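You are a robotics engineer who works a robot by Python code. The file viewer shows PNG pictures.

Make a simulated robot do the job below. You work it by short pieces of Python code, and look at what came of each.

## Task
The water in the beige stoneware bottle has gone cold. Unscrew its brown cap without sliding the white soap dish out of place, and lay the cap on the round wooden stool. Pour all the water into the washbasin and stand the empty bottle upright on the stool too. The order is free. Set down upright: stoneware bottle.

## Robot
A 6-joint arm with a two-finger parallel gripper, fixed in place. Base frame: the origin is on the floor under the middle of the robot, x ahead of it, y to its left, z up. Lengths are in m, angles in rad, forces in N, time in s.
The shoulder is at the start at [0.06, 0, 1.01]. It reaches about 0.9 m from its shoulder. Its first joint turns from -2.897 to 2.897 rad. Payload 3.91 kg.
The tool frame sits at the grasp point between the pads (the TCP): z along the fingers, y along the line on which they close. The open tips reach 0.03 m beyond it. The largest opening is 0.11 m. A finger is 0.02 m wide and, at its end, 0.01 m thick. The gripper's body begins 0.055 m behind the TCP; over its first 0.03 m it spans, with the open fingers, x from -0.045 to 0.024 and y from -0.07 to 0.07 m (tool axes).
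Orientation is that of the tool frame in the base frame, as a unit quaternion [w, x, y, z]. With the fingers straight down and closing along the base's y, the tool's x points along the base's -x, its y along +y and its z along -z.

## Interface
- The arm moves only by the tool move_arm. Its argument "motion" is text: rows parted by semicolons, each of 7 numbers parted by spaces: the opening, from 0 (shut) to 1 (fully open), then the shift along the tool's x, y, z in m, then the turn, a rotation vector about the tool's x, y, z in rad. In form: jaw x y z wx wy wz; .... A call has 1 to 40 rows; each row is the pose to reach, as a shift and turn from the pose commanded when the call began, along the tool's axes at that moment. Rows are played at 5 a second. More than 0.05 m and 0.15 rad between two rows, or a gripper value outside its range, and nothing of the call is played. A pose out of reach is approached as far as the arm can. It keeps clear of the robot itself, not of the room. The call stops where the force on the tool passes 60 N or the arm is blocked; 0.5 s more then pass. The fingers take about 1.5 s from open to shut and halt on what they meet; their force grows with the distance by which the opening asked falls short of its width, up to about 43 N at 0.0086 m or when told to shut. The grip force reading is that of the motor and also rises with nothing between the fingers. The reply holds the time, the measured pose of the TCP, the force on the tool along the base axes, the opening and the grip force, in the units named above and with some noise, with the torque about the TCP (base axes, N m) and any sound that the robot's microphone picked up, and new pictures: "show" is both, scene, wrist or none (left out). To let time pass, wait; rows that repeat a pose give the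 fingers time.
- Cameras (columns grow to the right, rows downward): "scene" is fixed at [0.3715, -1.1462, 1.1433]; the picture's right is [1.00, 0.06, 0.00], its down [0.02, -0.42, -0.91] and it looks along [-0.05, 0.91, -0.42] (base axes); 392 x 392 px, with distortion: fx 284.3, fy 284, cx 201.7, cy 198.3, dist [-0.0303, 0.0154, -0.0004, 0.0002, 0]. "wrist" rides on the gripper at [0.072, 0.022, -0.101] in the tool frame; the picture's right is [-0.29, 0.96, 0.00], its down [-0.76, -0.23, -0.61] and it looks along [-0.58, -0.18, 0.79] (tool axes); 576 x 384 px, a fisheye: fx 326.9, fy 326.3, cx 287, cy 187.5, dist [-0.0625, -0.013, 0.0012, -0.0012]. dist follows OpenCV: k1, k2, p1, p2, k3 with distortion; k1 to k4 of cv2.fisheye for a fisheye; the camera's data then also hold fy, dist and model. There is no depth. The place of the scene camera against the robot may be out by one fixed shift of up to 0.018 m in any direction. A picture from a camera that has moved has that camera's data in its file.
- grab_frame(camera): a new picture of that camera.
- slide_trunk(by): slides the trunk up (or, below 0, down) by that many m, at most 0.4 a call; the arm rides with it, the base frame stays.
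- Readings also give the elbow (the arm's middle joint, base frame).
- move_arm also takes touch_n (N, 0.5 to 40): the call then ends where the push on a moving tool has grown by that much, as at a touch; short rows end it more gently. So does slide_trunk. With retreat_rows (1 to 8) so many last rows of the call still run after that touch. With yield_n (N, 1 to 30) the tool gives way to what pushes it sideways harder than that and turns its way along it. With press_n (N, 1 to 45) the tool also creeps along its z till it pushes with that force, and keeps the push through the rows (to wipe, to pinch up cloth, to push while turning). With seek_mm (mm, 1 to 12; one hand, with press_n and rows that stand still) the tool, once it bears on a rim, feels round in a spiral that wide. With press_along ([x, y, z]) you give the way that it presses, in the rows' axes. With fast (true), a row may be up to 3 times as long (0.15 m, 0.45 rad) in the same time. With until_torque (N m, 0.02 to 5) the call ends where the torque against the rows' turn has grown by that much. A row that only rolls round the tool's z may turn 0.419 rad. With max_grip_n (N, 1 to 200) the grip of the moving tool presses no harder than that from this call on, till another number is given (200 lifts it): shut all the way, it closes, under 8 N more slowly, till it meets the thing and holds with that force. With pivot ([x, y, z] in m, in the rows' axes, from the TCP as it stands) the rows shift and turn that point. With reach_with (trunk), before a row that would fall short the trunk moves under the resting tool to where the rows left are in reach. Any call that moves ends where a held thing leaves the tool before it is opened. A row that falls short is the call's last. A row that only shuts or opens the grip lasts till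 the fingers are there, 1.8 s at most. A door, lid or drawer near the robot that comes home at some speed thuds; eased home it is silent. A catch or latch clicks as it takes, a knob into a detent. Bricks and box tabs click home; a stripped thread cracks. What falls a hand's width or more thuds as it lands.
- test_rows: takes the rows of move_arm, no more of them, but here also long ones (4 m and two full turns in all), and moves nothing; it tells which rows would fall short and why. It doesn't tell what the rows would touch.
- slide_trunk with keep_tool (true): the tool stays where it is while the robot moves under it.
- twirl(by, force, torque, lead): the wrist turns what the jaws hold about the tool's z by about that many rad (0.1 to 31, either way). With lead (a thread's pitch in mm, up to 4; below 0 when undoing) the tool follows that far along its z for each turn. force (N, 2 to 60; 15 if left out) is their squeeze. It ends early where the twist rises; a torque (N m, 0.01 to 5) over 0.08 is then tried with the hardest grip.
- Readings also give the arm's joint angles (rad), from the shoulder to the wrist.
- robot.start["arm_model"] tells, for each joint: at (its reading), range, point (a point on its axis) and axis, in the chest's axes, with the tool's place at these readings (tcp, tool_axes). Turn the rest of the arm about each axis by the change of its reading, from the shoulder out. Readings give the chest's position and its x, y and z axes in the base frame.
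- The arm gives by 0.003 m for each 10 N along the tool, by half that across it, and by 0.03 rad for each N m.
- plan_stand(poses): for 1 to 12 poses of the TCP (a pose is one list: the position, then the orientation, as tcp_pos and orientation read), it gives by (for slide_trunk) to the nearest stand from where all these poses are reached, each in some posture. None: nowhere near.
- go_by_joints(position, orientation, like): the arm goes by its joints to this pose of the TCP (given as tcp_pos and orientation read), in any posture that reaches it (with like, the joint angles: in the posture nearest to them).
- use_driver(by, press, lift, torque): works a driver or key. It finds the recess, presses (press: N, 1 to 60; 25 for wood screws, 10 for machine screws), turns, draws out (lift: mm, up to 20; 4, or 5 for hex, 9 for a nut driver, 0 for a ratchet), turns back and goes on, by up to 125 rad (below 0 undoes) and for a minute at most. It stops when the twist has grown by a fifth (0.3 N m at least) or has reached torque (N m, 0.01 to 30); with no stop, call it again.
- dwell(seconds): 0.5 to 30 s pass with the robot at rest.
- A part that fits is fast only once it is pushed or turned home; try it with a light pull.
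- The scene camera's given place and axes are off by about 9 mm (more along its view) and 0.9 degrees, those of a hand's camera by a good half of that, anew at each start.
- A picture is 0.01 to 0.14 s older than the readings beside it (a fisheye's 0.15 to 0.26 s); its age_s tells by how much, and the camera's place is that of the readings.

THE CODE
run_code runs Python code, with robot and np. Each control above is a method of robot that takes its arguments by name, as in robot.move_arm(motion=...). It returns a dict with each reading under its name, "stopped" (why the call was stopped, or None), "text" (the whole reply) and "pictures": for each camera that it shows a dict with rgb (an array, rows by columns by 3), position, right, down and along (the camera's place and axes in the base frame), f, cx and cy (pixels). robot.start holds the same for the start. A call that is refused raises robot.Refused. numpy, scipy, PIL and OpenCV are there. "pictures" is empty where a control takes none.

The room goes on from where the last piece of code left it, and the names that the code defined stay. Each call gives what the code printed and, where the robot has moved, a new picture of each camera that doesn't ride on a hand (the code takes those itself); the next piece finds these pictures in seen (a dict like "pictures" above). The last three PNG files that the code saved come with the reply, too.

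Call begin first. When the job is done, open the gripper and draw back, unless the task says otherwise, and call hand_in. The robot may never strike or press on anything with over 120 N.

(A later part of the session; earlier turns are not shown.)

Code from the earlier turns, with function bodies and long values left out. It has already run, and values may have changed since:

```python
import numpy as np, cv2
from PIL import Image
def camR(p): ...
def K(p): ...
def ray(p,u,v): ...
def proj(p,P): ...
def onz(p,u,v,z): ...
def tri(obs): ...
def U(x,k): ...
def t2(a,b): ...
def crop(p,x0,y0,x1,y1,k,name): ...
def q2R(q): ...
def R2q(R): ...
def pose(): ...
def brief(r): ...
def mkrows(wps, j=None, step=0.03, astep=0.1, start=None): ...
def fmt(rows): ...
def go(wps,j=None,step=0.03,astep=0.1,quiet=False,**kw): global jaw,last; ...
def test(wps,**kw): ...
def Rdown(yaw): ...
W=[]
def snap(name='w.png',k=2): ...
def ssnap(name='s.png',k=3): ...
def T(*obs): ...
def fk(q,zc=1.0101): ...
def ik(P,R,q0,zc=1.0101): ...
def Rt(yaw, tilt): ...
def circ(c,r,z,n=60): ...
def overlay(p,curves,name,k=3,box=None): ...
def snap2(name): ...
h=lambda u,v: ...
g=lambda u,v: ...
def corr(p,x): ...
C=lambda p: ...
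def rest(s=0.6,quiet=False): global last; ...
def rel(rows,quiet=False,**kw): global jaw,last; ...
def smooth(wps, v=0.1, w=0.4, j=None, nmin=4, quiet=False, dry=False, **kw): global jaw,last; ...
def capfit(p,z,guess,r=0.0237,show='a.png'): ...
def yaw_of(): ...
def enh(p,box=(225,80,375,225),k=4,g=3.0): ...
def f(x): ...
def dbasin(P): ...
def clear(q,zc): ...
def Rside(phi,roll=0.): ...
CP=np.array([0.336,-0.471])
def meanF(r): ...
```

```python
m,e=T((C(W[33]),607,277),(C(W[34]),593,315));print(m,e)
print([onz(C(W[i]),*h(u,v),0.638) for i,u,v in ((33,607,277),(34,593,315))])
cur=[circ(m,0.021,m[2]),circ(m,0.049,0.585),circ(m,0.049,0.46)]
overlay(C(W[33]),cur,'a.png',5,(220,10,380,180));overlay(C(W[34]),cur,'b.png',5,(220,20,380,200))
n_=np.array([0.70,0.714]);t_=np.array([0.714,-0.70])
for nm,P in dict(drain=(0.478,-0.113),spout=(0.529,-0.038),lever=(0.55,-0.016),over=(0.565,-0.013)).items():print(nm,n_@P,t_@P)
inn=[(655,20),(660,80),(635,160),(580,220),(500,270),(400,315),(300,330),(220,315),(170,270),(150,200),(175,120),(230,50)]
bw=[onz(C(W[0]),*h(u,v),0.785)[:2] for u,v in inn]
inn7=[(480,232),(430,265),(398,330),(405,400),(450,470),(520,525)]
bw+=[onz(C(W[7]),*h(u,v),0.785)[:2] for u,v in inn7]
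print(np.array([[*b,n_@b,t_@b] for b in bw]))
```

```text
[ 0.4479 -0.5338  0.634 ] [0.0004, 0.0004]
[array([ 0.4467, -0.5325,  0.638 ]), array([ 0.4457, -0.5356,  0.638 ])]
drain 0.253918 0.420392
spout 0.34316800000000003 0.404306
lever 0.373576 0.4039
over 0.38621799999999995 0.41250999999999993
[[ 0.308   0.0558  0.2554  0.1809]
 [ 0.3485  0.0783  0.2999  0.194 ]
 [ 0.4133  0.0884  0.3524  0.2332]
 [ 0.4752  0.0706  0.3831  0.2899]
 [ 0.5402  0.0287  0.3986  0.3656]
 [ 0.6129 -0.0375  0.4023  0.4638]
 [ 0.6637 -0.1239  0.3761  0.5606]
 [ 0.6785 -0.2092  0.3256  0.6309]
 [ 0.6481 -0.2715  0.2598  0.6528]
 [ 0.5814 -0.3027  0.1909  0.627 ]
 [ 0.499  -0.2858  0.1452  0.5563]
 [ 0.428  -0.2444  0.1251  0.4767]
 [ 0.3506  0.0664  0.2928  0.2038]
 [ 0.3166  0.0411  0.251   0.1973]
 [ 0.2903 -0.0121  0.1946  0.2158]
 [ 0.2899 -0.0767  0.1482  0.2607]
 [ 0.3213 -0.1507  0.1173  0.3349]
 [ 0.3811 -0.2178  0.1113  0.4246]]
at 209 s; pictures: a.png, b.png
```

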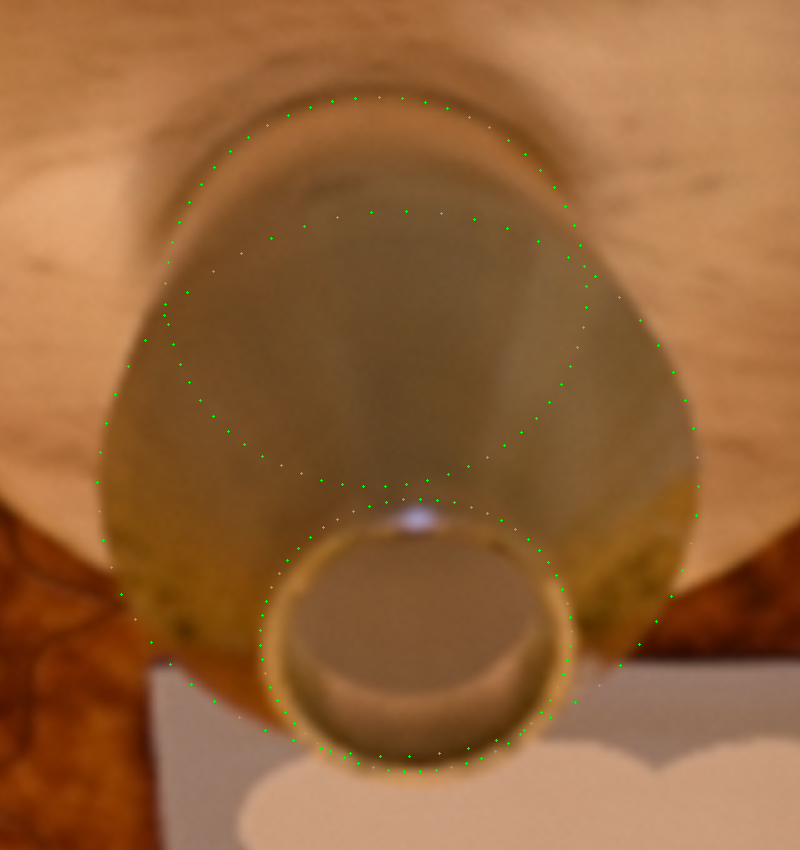

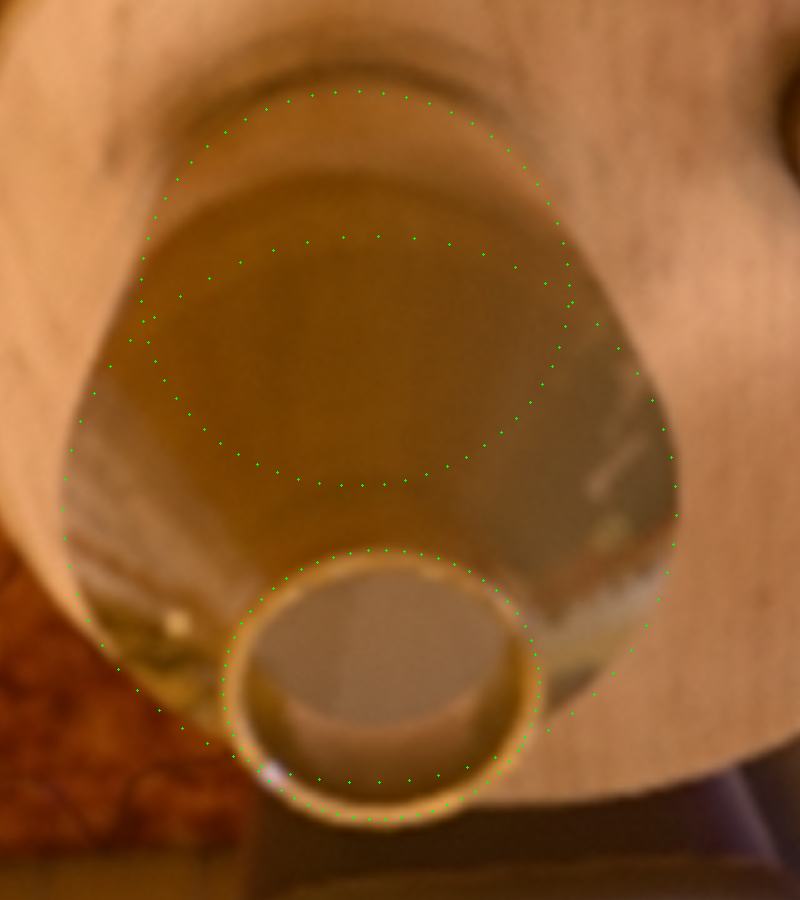

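```python
B=np.array([0.4475,-0.534]);HG=0.09;ZG=0.453+HG
PHI=np.arctan2(n_[1],n_[0])
def nt(n,t,z): return np.array([*(n*n_+t*t_),z])
LIP=np.array([0.183-HG,-0.021,0.])   # low side of the mouth for a negative roll
def lipz(th): # th tilt in deg
    return np.interp(th,[0,30,50,70,90,110,130,180],[1.0,0.995,0.96,0.905,0.865,0.845,0.84,0.84])
def lipt(th): return np.interp(th,[0,30,60,90,120,180],[0.49,0.48,0.475,0.47,0.455,0.44])
def pourpose(th,n=0.235):
    R=Rside(PHI,-np.radians(th));L=nt(n,lipt(th),lipz(th));return L-R@LIP,R
def lowest(P,R):
    a=np.linspace(0,2*np.pi,24);b=np.array([[-HG,0.049*np.cos(x),0.049*np.sin(x)] for x in a]+[[0.042,0.049*np.cos(x),0.049*np.sin(x)] for x in a])
    g=np.array([[x,y,z] for x in(-0.05,0.03) for y in(-0.075,0.075) for z in(-0.055,-0.1)]+[[0.10,y,z] for y in (0,0.05) for z in (-0.09,-0.13)])
    return round((P+b@R.T)[:,2].min(),3),round((P+g@R.T)[:,2].min(),3)
zc_=0.82
q=np.array([1.24,1.6,0,0.8,1.8,1.35,0.7])
path=[((0.30,-0.534,0.62),Rside(0)),((0.33,-0.534,ZG),Rside(0)),((*B,ZG),Rside(0)),((*B,0.7),Rside(0)),((*B,0.92),Rside(0)),((0.48,-0.4,0.92),Rside(0.35)),((0.51,-0.28,0.92),Rside(0.7))]
for P,R in path:
    q,e=ik(np.array(P),R,q,zc_);print(np.array(P),q,round(e,4),clear(q,zc_))
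for th in range(0,181,15):
    P,R=pourpose(th);q,e=ik(P,R,q,zc_);print(th,P,q,round(e,4),clear(q,zc_),lowest(P,R))
```

```text
[ 0.3   -0.534  0.62 ] [1.5066 1.4181 0.     1.0701 1.6217 1.5318 0.6523] 0.0 [0.153 0.276 0.271 0.321]
[ 0.33  -0.534  0.543] [1.451  1.6192 0.     0.8936 1.6678 1.5005 0.6253] 0.0 [0.145 0.244 0.271 0.303]
[ 0.4475 -0.534   0.543 ] [1.2429 1.6667 0.     0.7534 1.8208 1.3564 0.6945] 0.0 [0.125 0.177 0.212 0.235]
[ 0.4475 -0.534   0.7   ] [1.2428 1.283  0.     1.043  1.7998 1.3341 0.7882] 0.0 [0.139 0.212 0.188 0.234]
[ 0.4475 -0.534   0.92  ] [1.2427 0.8892 0.     1.0622 1.6964 1.2671 1.1709] 0.0 [0.154 0.284 0.229 0.315]
[ 0.48 -0.4   0.92] [1.1217 0.786  0.     1.2534 1.6155 1.4825 1.1003] 0.0 [0.155 0.233 0.147 0.246]
[ 0.51 -0.28  0.92] [0.9538 0.7472 0.     1.3239 1.5308 1.6437 1.0692] 0.0 [0.152 0.169 0.13  0.211]
0 [ 0.5294 -0.1899  0.907 ] [0.8027 0.6858 0.     1.4824 1.5554 1.5934 0.9733] 0.0 [0.152 0.12  0.117 0.197] (np.float64(0.817), np.float64(0.857))
15 [ 0.5425 -0.2028  0.9131] [0.8017 0.7151 0.     1.4068 1.557  1.5932 0.7578] 0.0 [0.151 0.127 0.123 0.206] (np.float64(0.814), np.float64(0.845))
30 [ 0.5534 -0.2135  0.925 ] [0.8009 0.7308 0.     1.3359 1.5586 1.5932 0.5514] 0.0 [0.15  0.139 0.135 0.215] (np.float64(0.823), np.float64(0.844))
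45 [ 0.563  -0.2229  0.9178] [0.8002 0.7723 0.     1.2862 1.5591 1.5927 0.2977] 0.0 [0.148 0.132 0.128 0.2  ] (np.float64(0.82), np.float64(0.829))
60 [ 0.5687 -0.2284  0.9042] [0.7998 0.8114 0.     1.2627 1.5589 1.5922 0.0203] 0.0 [0.145 0.12  0.114 0.173] (np.float64(0.817), np.float64(0.814))
75 [ 0.5699 -0.2297  0.8912] [ 0.7998  0.8357  0.      1.2635  1.5584  1.5918 -0.2667] 0.0 [0.144 0.107 0.101 0.143] (np.float64(0.821), np.float64(0.806))
90 [ 0.5665 -0.2263  0.886 ] [ 0.8     0.8336  0.      1.2868  1.5579  1.5918 -0.5496] 0.0 [0.144 0.102 0.096 0.118] (np.float64(0.837), np.float64(0.811))
105 [ 0.555  -0.215   0.8944] [ 0.8008  0.7845  0.      1.3492  1.5572  1.5923 -0.8247] 0.0 [0.147 0.109 0.104 0.105] (np.float64(0.837), np.float64(0.814))
120 [ 0.5394 -0.1997  0.9072] [ 0.8019  0.7157  0.      1.4282  1.5563  1.5931 -1.0968] 0.0 [0.151 0.121 0.117 0.096] (np.float64(0.844), np.float64(0.827))
135 [ 0.523  -0.1837  0.9206] [ 0.8032  0.6437  0.      1.5055  1.5555  1.5941 -1.3638] 0.0 [0.154 0.133 0.131 0.09 ] (np.float64(0.857), np.float64(0.846))
150 [ 0.5042 -0.1653  0.931 ] [ 0.8049  0.5687  0.      1.5929  1.5543  1.5953 -1.6381] 0.0 [0.157 0.143 0.141 0.083] (np.float64(0.87), np.float64(0.844))
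165 [ 0.484  -0.1455  0.9353] [ 0.807   0.4998  0.      1.6879  1.5525  1.5965 -1.926 ] 0.0 [0.158 0.147 0.145 0.074] (np.float64(0.882), np.float64(0.839))
180 [ 0.4637 -0.1255  0.933 ] [ 0.8093  0.4423  0.      1.7859  1.55    1.5977 -2.2283] 0.0 [0.16  0.145 0.143 0.063] (np.float64(0.891), np.float64(0.833))
at 209 s; pictures: none, as the robot has not moved
```

```python
smooth([((0.36,-0.56,0.80),Rdown(0.3)),((0.25,-0.56,0.80),Rdown(-0.7))],w=0.42,quiet=True);rest(quiet=True)
last=robot.slide_trunk(by=-0.069);rest()
zc=last['chest position'][2]
q0=np.array(last['joint angles']);q1,e=ik(np.array([0.28,-0.534,0.64]),Rside(0),[1.5,1.4,0,1.07,1.6,1.5,0.65],zc);print(q1,e)
wps=[]
for s in np.linspace(0,1,11)[1:]:
    P,R,pts=fk(q0+(q1-q0)*s,zc);wps.append((P,R));print(P,R[:,2],'bottle dist %.3f'%np.linalg.norm((P+0.03*R[:,2])[:2]-B),clear(q0+(q1-q0)*s,zc))
smooth(wps,w=0.35,dry=True);
```

```text
t 215.9 pos [0.2493, -0.5593, 0.7319] q [0.001, 0.344, 0.939, 0.001] F [-0.2, -0.1, -0.1] T [-0.01, 0.03, 0.0] w 0.1098 gf 0.2 stop None
   J [1.246, 0.937, 0.0, 0.918, 0.003, 1.285, -0.545] elb [0.1467, -0.261, 1.0572] trunk [-0.26, 0.33]
   >> mean force: [-0.01, -0.16, -0.14]
[1.544  1.3705 0.     1.1054 1.5918 1.5542 0.6656] 4.855988758828245e-09
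[ 0.2582 -0.54    0.7045] [ 0.1251  0.1248 -0.9843] bottle dist 0.186 [0.153 0.288 0.277 0.249]
[ 0.268  -0.5233  0.6825] [ 0.2554  0.2308 -0.9389] bottle dist 0.173 [0.153 0.284 0.267 0.235]
[ 0.2782 -0.5096  0.6663] [ 0.39    0.3118 -0.8664] bottle dist 0.161 [0.153 0.282 0.258 0.226]
[ 0.2878 -0.4998  0.6551] [ 0.5236  0.3631 -0.7707] bottle dist 0.151 [0.153 0.28  0.251 0.222]
[ 0.2958 -0.4945  0.6482] [ 0.6507  0.3818 -0.6564] bottle dist 0.142 [0.153 0.28  0.247 0.226]
[ 0.3013 -0.494   0.6445] [ 0.7657  0.3664 -0.5287] bottle dist 0.133 [0.153 0.28  0.246 0.236]
[ 0.3033 -0.4984  0.6429] [ 0.8628  0.3174 -0.3935] bottle dist 0.127 [0.154 0.282 0.249 0.254]
[ 0.3009 -0.507   0.6423] [ 0.937   0.237  -0.2566] bottle dist 0.123 [0.154 0.284 0.257 0.277]
[ 0.2933 -0.5192  0.6417] [ 0.9838  0.1294 -0.1237] bottle dist 0.126 [0.155 0.287 0.268 0.304]
[ 0.28  -0.534  0.64 ] [ 1. -0. -0.] bottle dist 0.137 [0.155 0.29  0.282 0.334]
every row is in reach
at 216 s; pictures: scene
```

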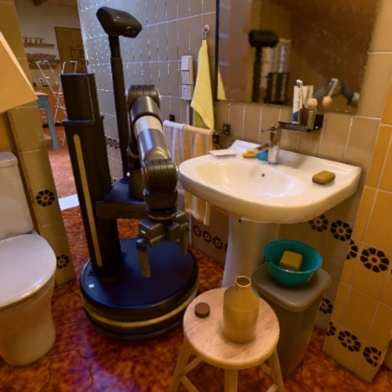

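```python
smooth(wps,w=0.35);rest()
smooth([((0.32,-0.534,ZG+0.005),Rside(0))],v=0.05,quiet=True);rest()
p=snap('w1.png');ssnap()
def botov(p,c,name='a.png'):
    overlay(C(p),[circ(c,0.021,0.636),circ(c,0.049,0.585),circ(c,0.049,0.46),circ(c,0.049,ZG)],name,2)
botov(p,B)
```

```text
t 224.7 pos [0.2819, -0.534, 0.64] q [0.001, 0.707, 0.003, 0.708] F [-1.2, 0.3, 0.0] T [-0.02, -0.05, -0.01] w 0.1098 gf 0.0 stop None
   J [1.541, 1.37, 0.0, 1.11, 1.595, 1.553, 0.654] elb [0.0701, -0.3502, 0.9249] trunk [-0.26, 0.33]
   >> joints allow a turn about the tool's z of: [2.269, -3.665]
t 225.3 pos [0.2819, -0.534, 0.64] q [0.002, 0.707, 0.002, 0.708] F [-0.2, -0.1, 0.2] T [0.0, 0.03, 0.01] w 0.1098 gf 0.1 stop None
   J [1.541, 1.37, 0.0, 1.11, 1.595, 1.553, 0.654] elb [0.0701, -0.3502, 0.9249] trunk [-0.26, 0.33]
   >> mean force: [0.06, -0.04, 0.05]
t 228.2 pos [0.3176, -0.5344, 0.5469] q [-0.001, 0.707, -0.001, 0.707] F [-1.0, -0.3, -0.8] T [0.0, -0.01, 0.01] w 0.1098 gf 0.1 stop None
   J [1.471, 1.606, 0.0, 0.913, 1.651, 1.515, 0.625] elb [0.0959, -0.3633, 0.8378] trunk [-0.26, 0.33]
   >> mean force: [-0.01, -0.09, -0.15]
W 35 [ 0.2167 -0.5572  0.6194]
at 228 s; pictures: scene, w1.png, s.png, a.png
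```

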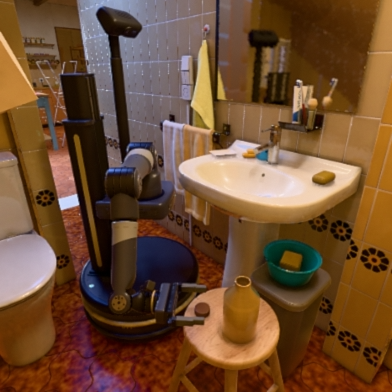

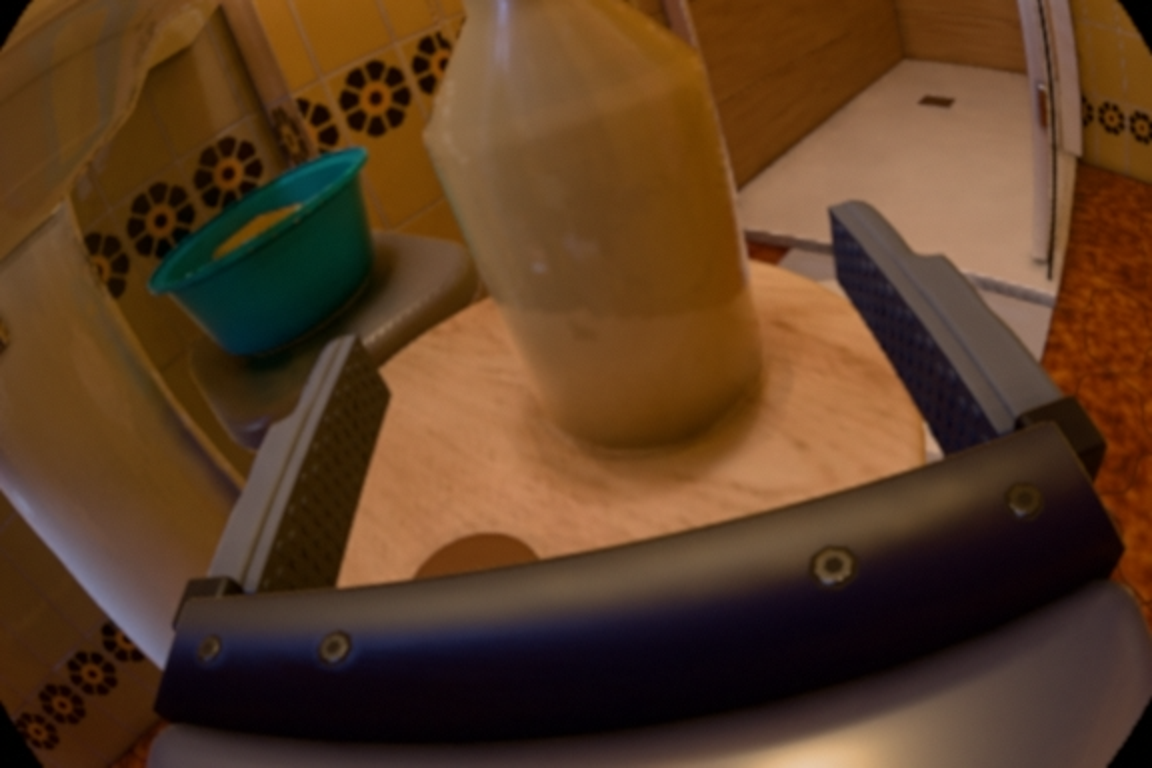

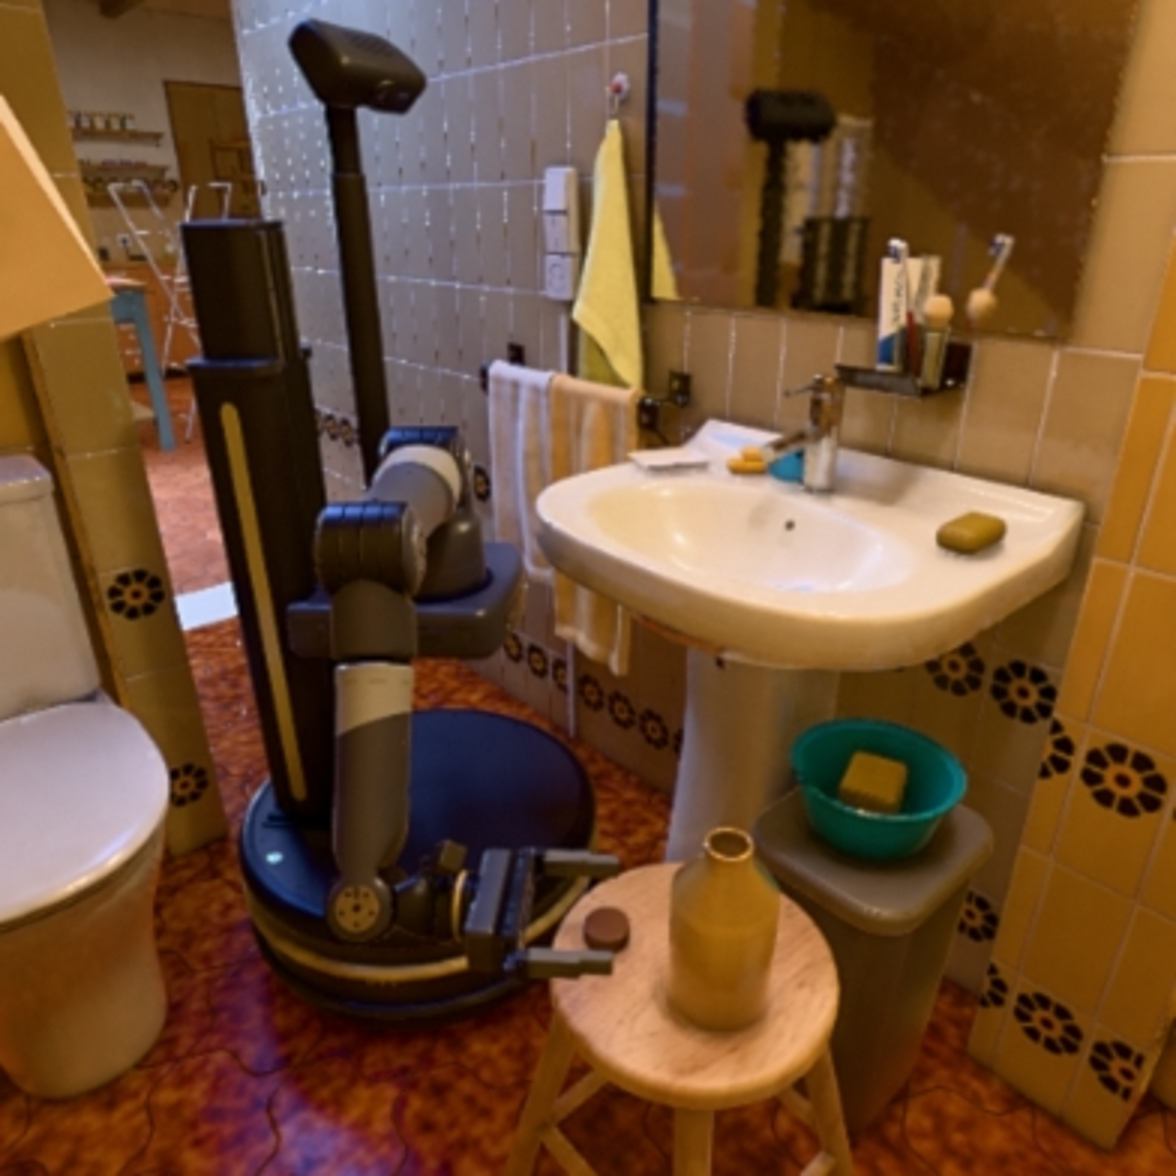

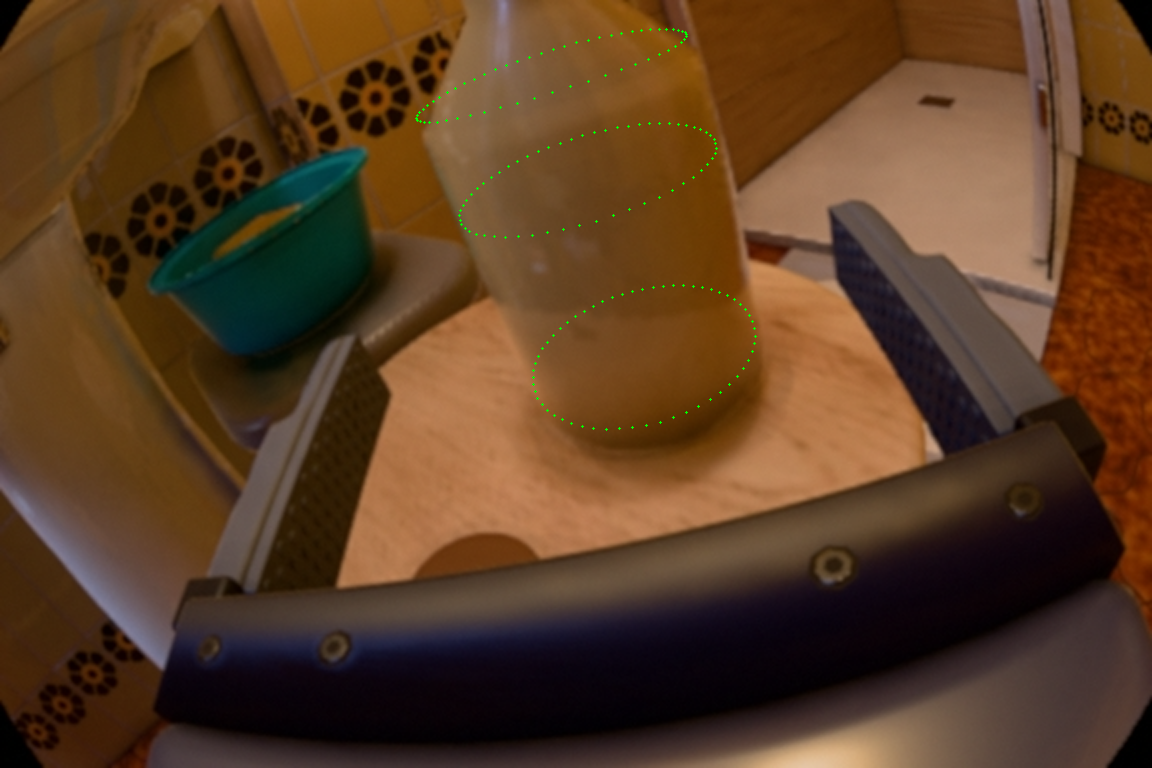

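```python
B=np.array([0.4475,-0.5348])
go([((0.33,B[1],ZG),Rside(0)),((0.395,B[1],ZG),Rside(0))],step=0.005,touch_n=3);rest()
p=snap('w1.png');botov(p,B)
```

```text
t 231.8 pos [0.3983, -0.5348, 0.5436] q [-0.003, 0.707, -0.001, 0.708] F [0.8, 0.4, 0.4] T [-0.02, -0.01, 0.0] w 0.1098 gf 0.1 stop None
   J [1.328, 1.637, 0.0, 0.834, 1.761, 1.424, 0.658] elb [0.1509, -0.3554, 0.8284] trunk [-0.26, 0.33]
   >> joints allow a turn about the tool's z of: [2.269, -3.665]
t 232.4 pos [0.3982, -0.5348, 0.5435] q [-0.002, 0.707, 0.0, 0.707] F [-0.9, -0.1, 0.3] T [0.02, 0.0, -0.03] w 0.1098 gf 0.0 stop None
   J [1.328, 1.637, 0.0, 0.836, 1.761, 1.422, 0.658] elb [0.1474, -0.3562, 0.8244] trunk [-0.26, 0.33]
   >> mean force: [0.01, 0.2, 0.16]
W 36 [ 0.297  -0.5566  0.6154]
at 232 s; pictures: scene, w1.png, a.png
```

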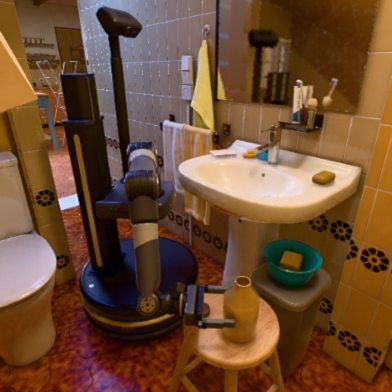

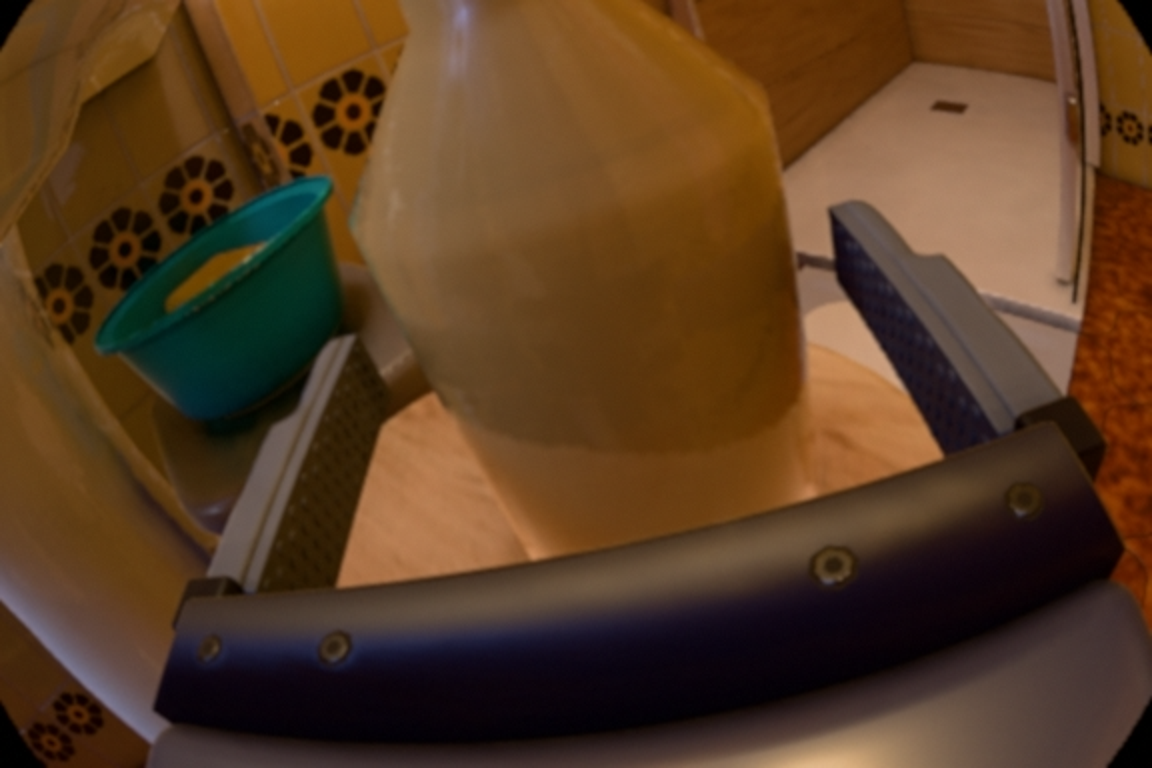

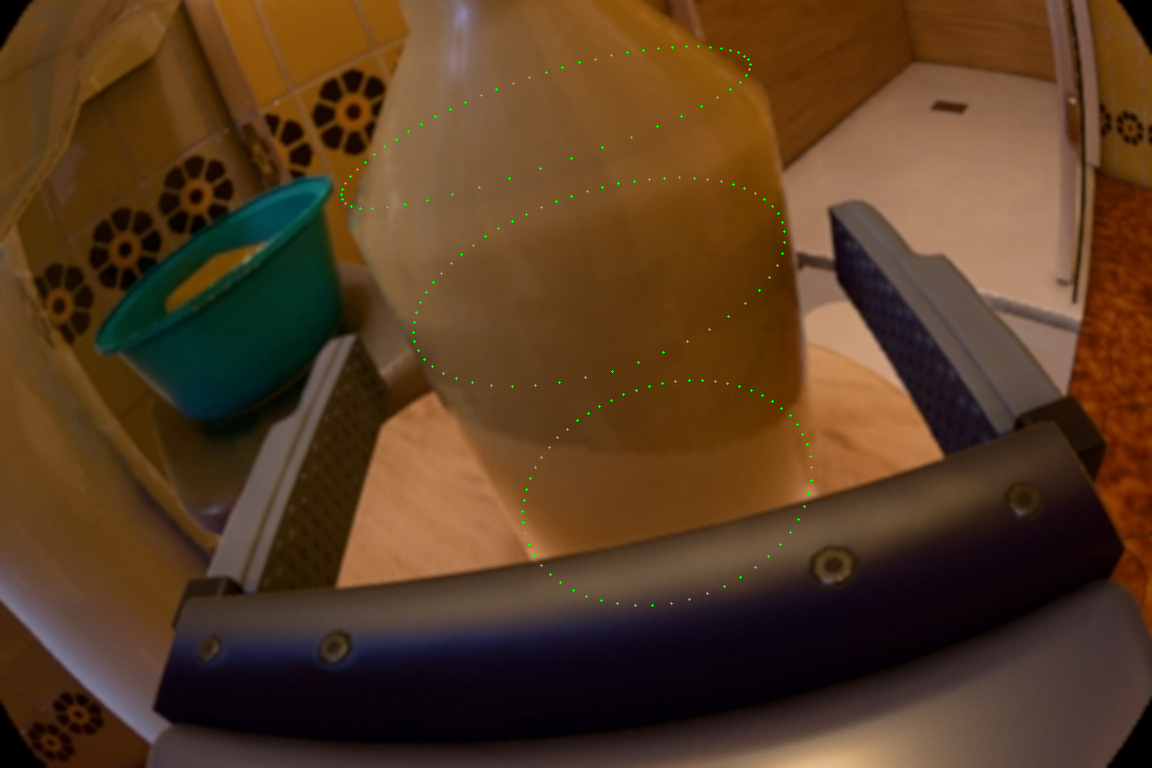

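```python
go([((0.444,B[1],ZG),Rside(0))],step=0.003,touch_n=3);rest()
p=snap('w1.png')
if last['stopped'] is None and last['tcp_pos'][0]>0.44:
    rel([[0,0,0,0,0,0,0]]*2,max_grip_n=6,quiet=True);rest()
p=snap('w2.png')
```

```text
t 236.1 pos [0.4427, -0.5334, 0.5431] q [0.001, 0.707, -0.002, 0.707] F [0.1, -0.3, 0.2] T [0.01, -0.01, 0.03] w 0.1098 gf 0.1 stop None
   J [1.25, 1.662, 0.0, 0.77, 1.822, 1.361, 0.684] elb [0.1739, -0.3469, 0.8191] trunk [-0.26, 0.33]
   >> joints allow a turn about the tool's z of: [2.269, -3.665]
t 236.7 pos [0.4425, -0.5335, 0.5432] q [0.001, 0.707, -0.001, 0.707] F [0.1, -0.6, -0.7] T [0.0, 0.03, -0.02] w 0.1098 gf 0.0 stop None
   J [1.25, 1.66, 0.0, 0.77, 1.822, 1.361, 0.684] elb [0.176, -0.3464, 0.816] trunk [-0.26, 0.33]
   >> mean force: [0.01, 0.37, -0.13]
W 37 [ 0.3415 -0.557   0.616 ]
t 238.7 pos [0.4428, -0.5336, 0.5427] q [0.001, 0.707, -0.001, 0.707] F [0.1, -3.1, -0.4] T [0.01, -0.02, 0.0] w 0.0992 gf 5.0 stop None
   J [1.248, 1.662, 0.0, 0.77, 1.822, 1.36, 0.684] elb [0.176, -0.3459, 0.8189] trunk [-0.26, 0.33]
   >> mean force: [-0.19, -1.81, -0.12]
W 38 [ 0.3418 -0.557   0.6155]
at 239 s; pictures: scene, w1.png, w2.png
```

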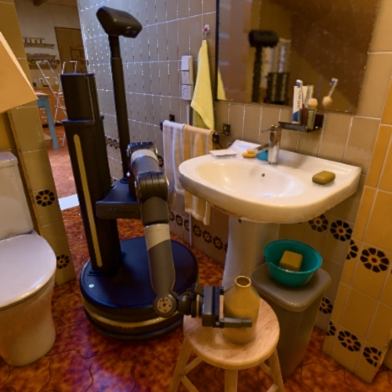

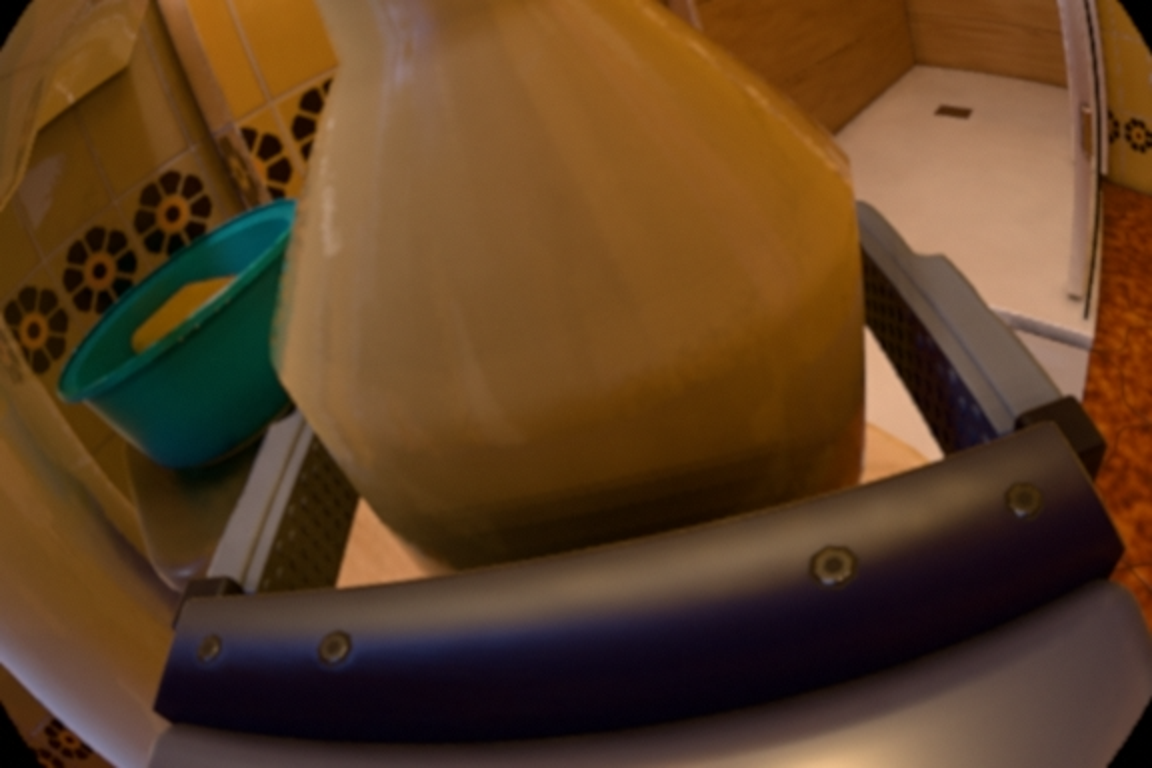

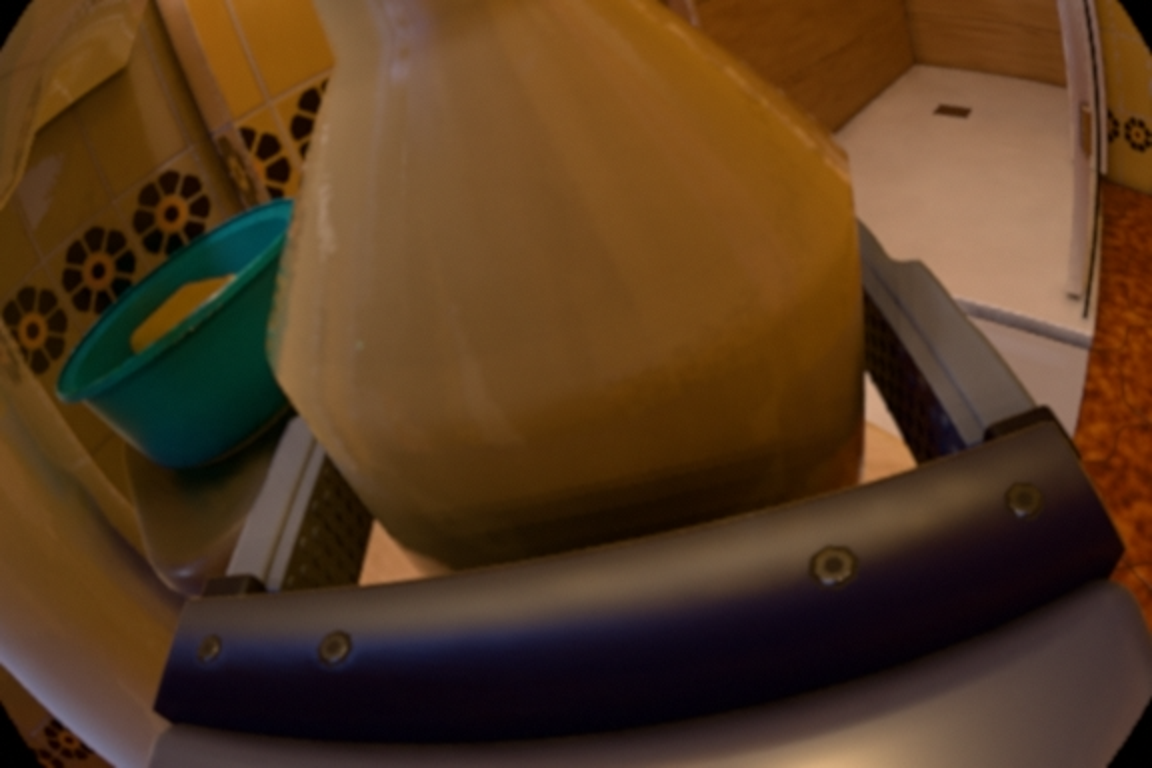

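```python
rel([[0,0,0.0005,0,0,0,0]]*2,max_grip_n=200,quiet=True);rest()
Pg,Rg=pose();pA=snap('w1.png')
rel([[0,0.0015*i,0,0,0,0,0] for i in range(1,10)],quiet=True);rest(2.0)
pB=snap('w2.png');ssnap()
Image.fromarray(np.hstack([pA['rgb'],pB['rgb']])).save('m.png')
```

```text
t 240.0 pos [0.4428, -0.5337, 0.5427] q [0.002, 0.707, -0.002, 0.707] F [1.6, 1.1, -0.3] T [-0.03, 0.0, -0.03] w 0.0988 gf 42.3 stop None
   J [1.25, 1.662, 0.0, 0.768, 1.822, 1.36, 0.684] elb [0.1757, -0.3445, 0.8171] trunk [-0.26, 0.33]
   >> mean force: [1.76, 1.88, -0.15]
W 39 [ 0.3418 -0.5571  0.6155]
t 244.9 pos [0.4408, -0.5347, 0.5564] q [0.001, 0.708, -0.003, 0.706] F [-0.5, 0.5, -15.0] T [-0.02, 0.06, 0.0] w 0.0988 gf 41.8 stop None
   J [1.253, 1.62, 0.0, 0.81, 1.819, 1.36, 0.686] elb [0.1745, -0.3496, 0.8314] trunk [-0.26, 0.33]
   >> mean force: [-0.04, -0.21, -15.04]
W 40 [ 0.3413 -0.5575  0.628 ]
at 245 s; pictures: scene, w2.png, s.png, m.png
```

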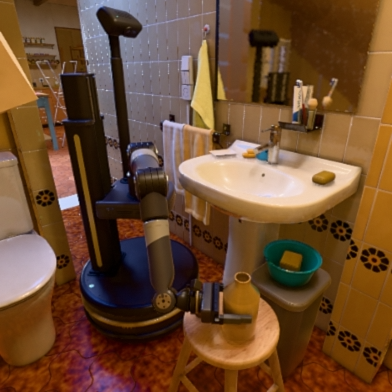

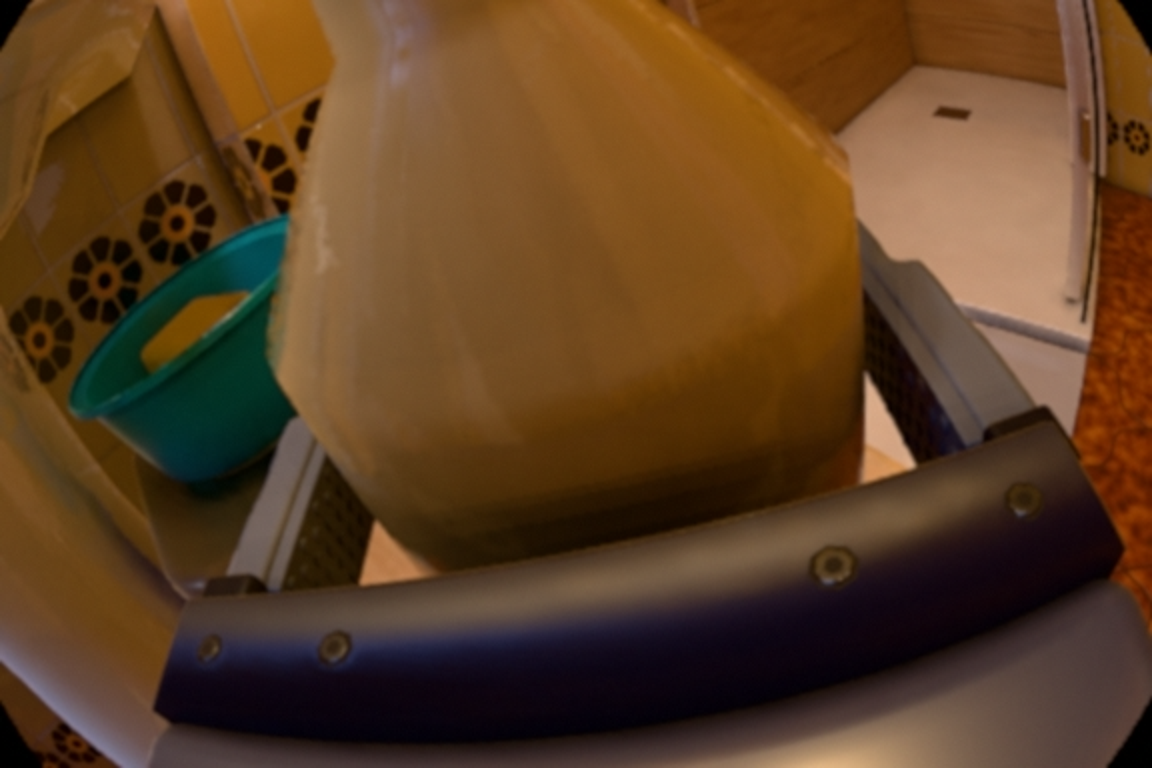

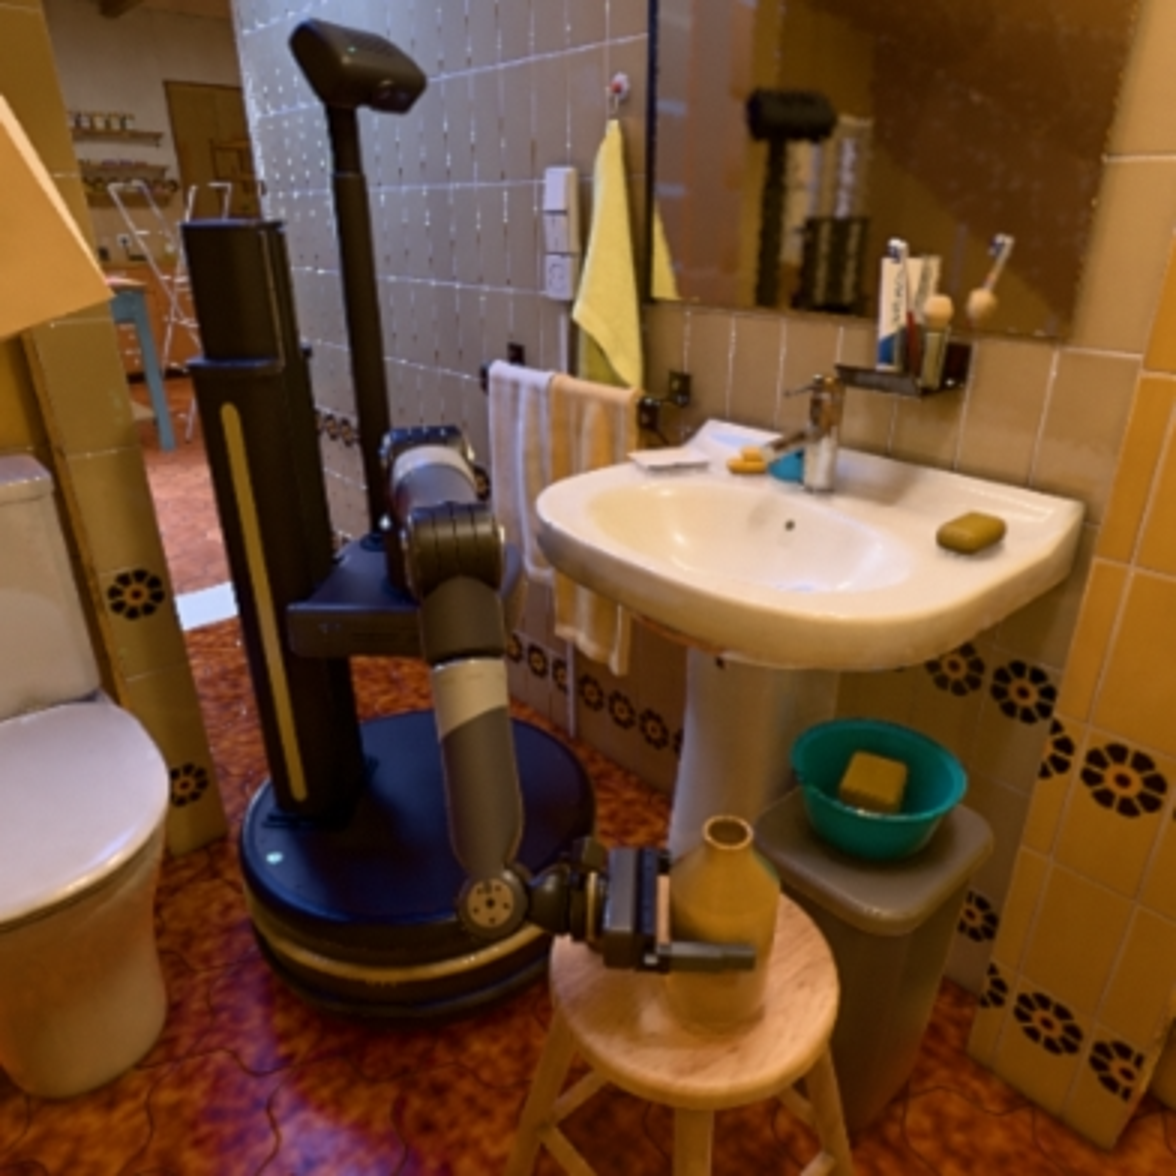

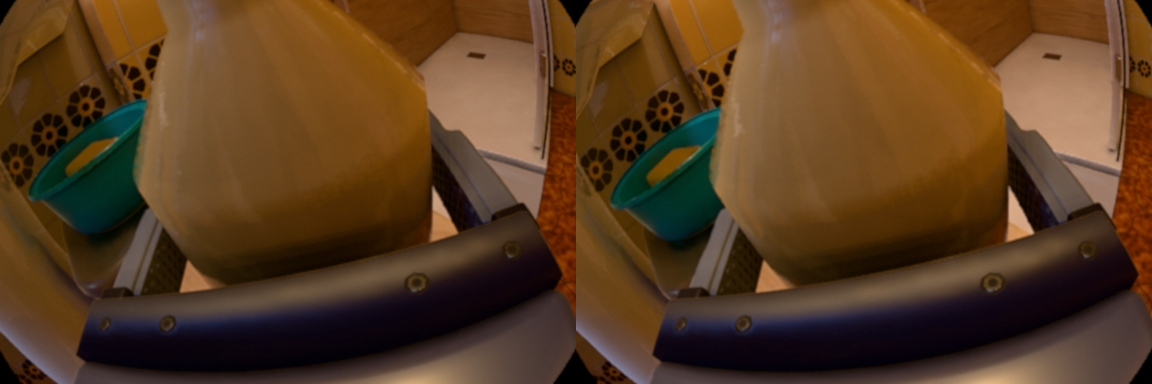

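```python
smooth([((0.435,-0.54,0.93),Rside(0))],v=0.05);rest()
if last['stopped'] is None and last['tcp_pos'][2]>0.92:
    P0,R0=pourpose(0)
    smooth([((P0[0],P0[1],0.925),R0)],v=0.05);rest(1.5)
snap('w1.png');ssnap();
```

```text
t 253.1 pos [0.4341, -0.5388, 0.9306] q [0.0, 0.705, 0.002, 0.71] F [-0.2, -0.2, -14.7] T [-0.02, 0.06, 0.0] w 0.0988 gf 42.5 stop None
   J [1.267, 0.876, 0.0, 1.056, 1.686, 1.293, 1.189] elb [0.14, -0.2476, 1.0768] trunk [-0.26, 0.33]
   >> joints allow a turn about the tool's z of: [1.745, -4.189]
t 253.7 pos [0.4342, -0.5389, 0.9305] q [0.0, 0.705, 0.002, 0.709] F [0.0, 0.4, -14.4] T [0.01, 0.04, 0.0] w 0.0988 gf 42.3 stop None
   J [1.267, 0.876, 0.0, 1.056, 1.686, 1.293, 1.189] elb [0.14, -0.2476, 1.0768] trunk [-0.26, 0.33]
   >> mean force: [-0.28, -0.2, -14.96]
t 262.0 pos [0.5301, -0.1901, 0.9228] q [-0.274, 0.653, 0.274, 0.65] F [0.2, 0.2, -14.6] T [-0.08, 0.04, 0.01] w 0.0988 gf 42.2 stop None
   J [0.801, 0.654, 0.0, 1.471, 1.555, 1.588, 1.018] elb [0.1938, -0.1449, 1.1259] trunk [-0.26, 0.33]
   >> joints allow a turn about the tool's z of: [1.92, -4.014]
t 263.5 pos [0.5302, -0.1901, 0.9228] q [-0.273, 0.653, 0.273, 0.651] F [-0.3, 0.6, -14.6] T [-0.06, 0.09, -0.01] w 0.0988 gf 42.4 stop None
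   J [0.801, 0.654, 0.0, 1.471, 1.555, 1.59, 1.016] elb [0.1938, -0.1449, 1.1259] trunk [-0.26, 0.33]
   >> mean force: [-0.07, -0.02, -14.9]
W 41 [ 0.4756 -0.2765  0.9971]
at 264 s; pictures: scene, w1.png, s.png
```

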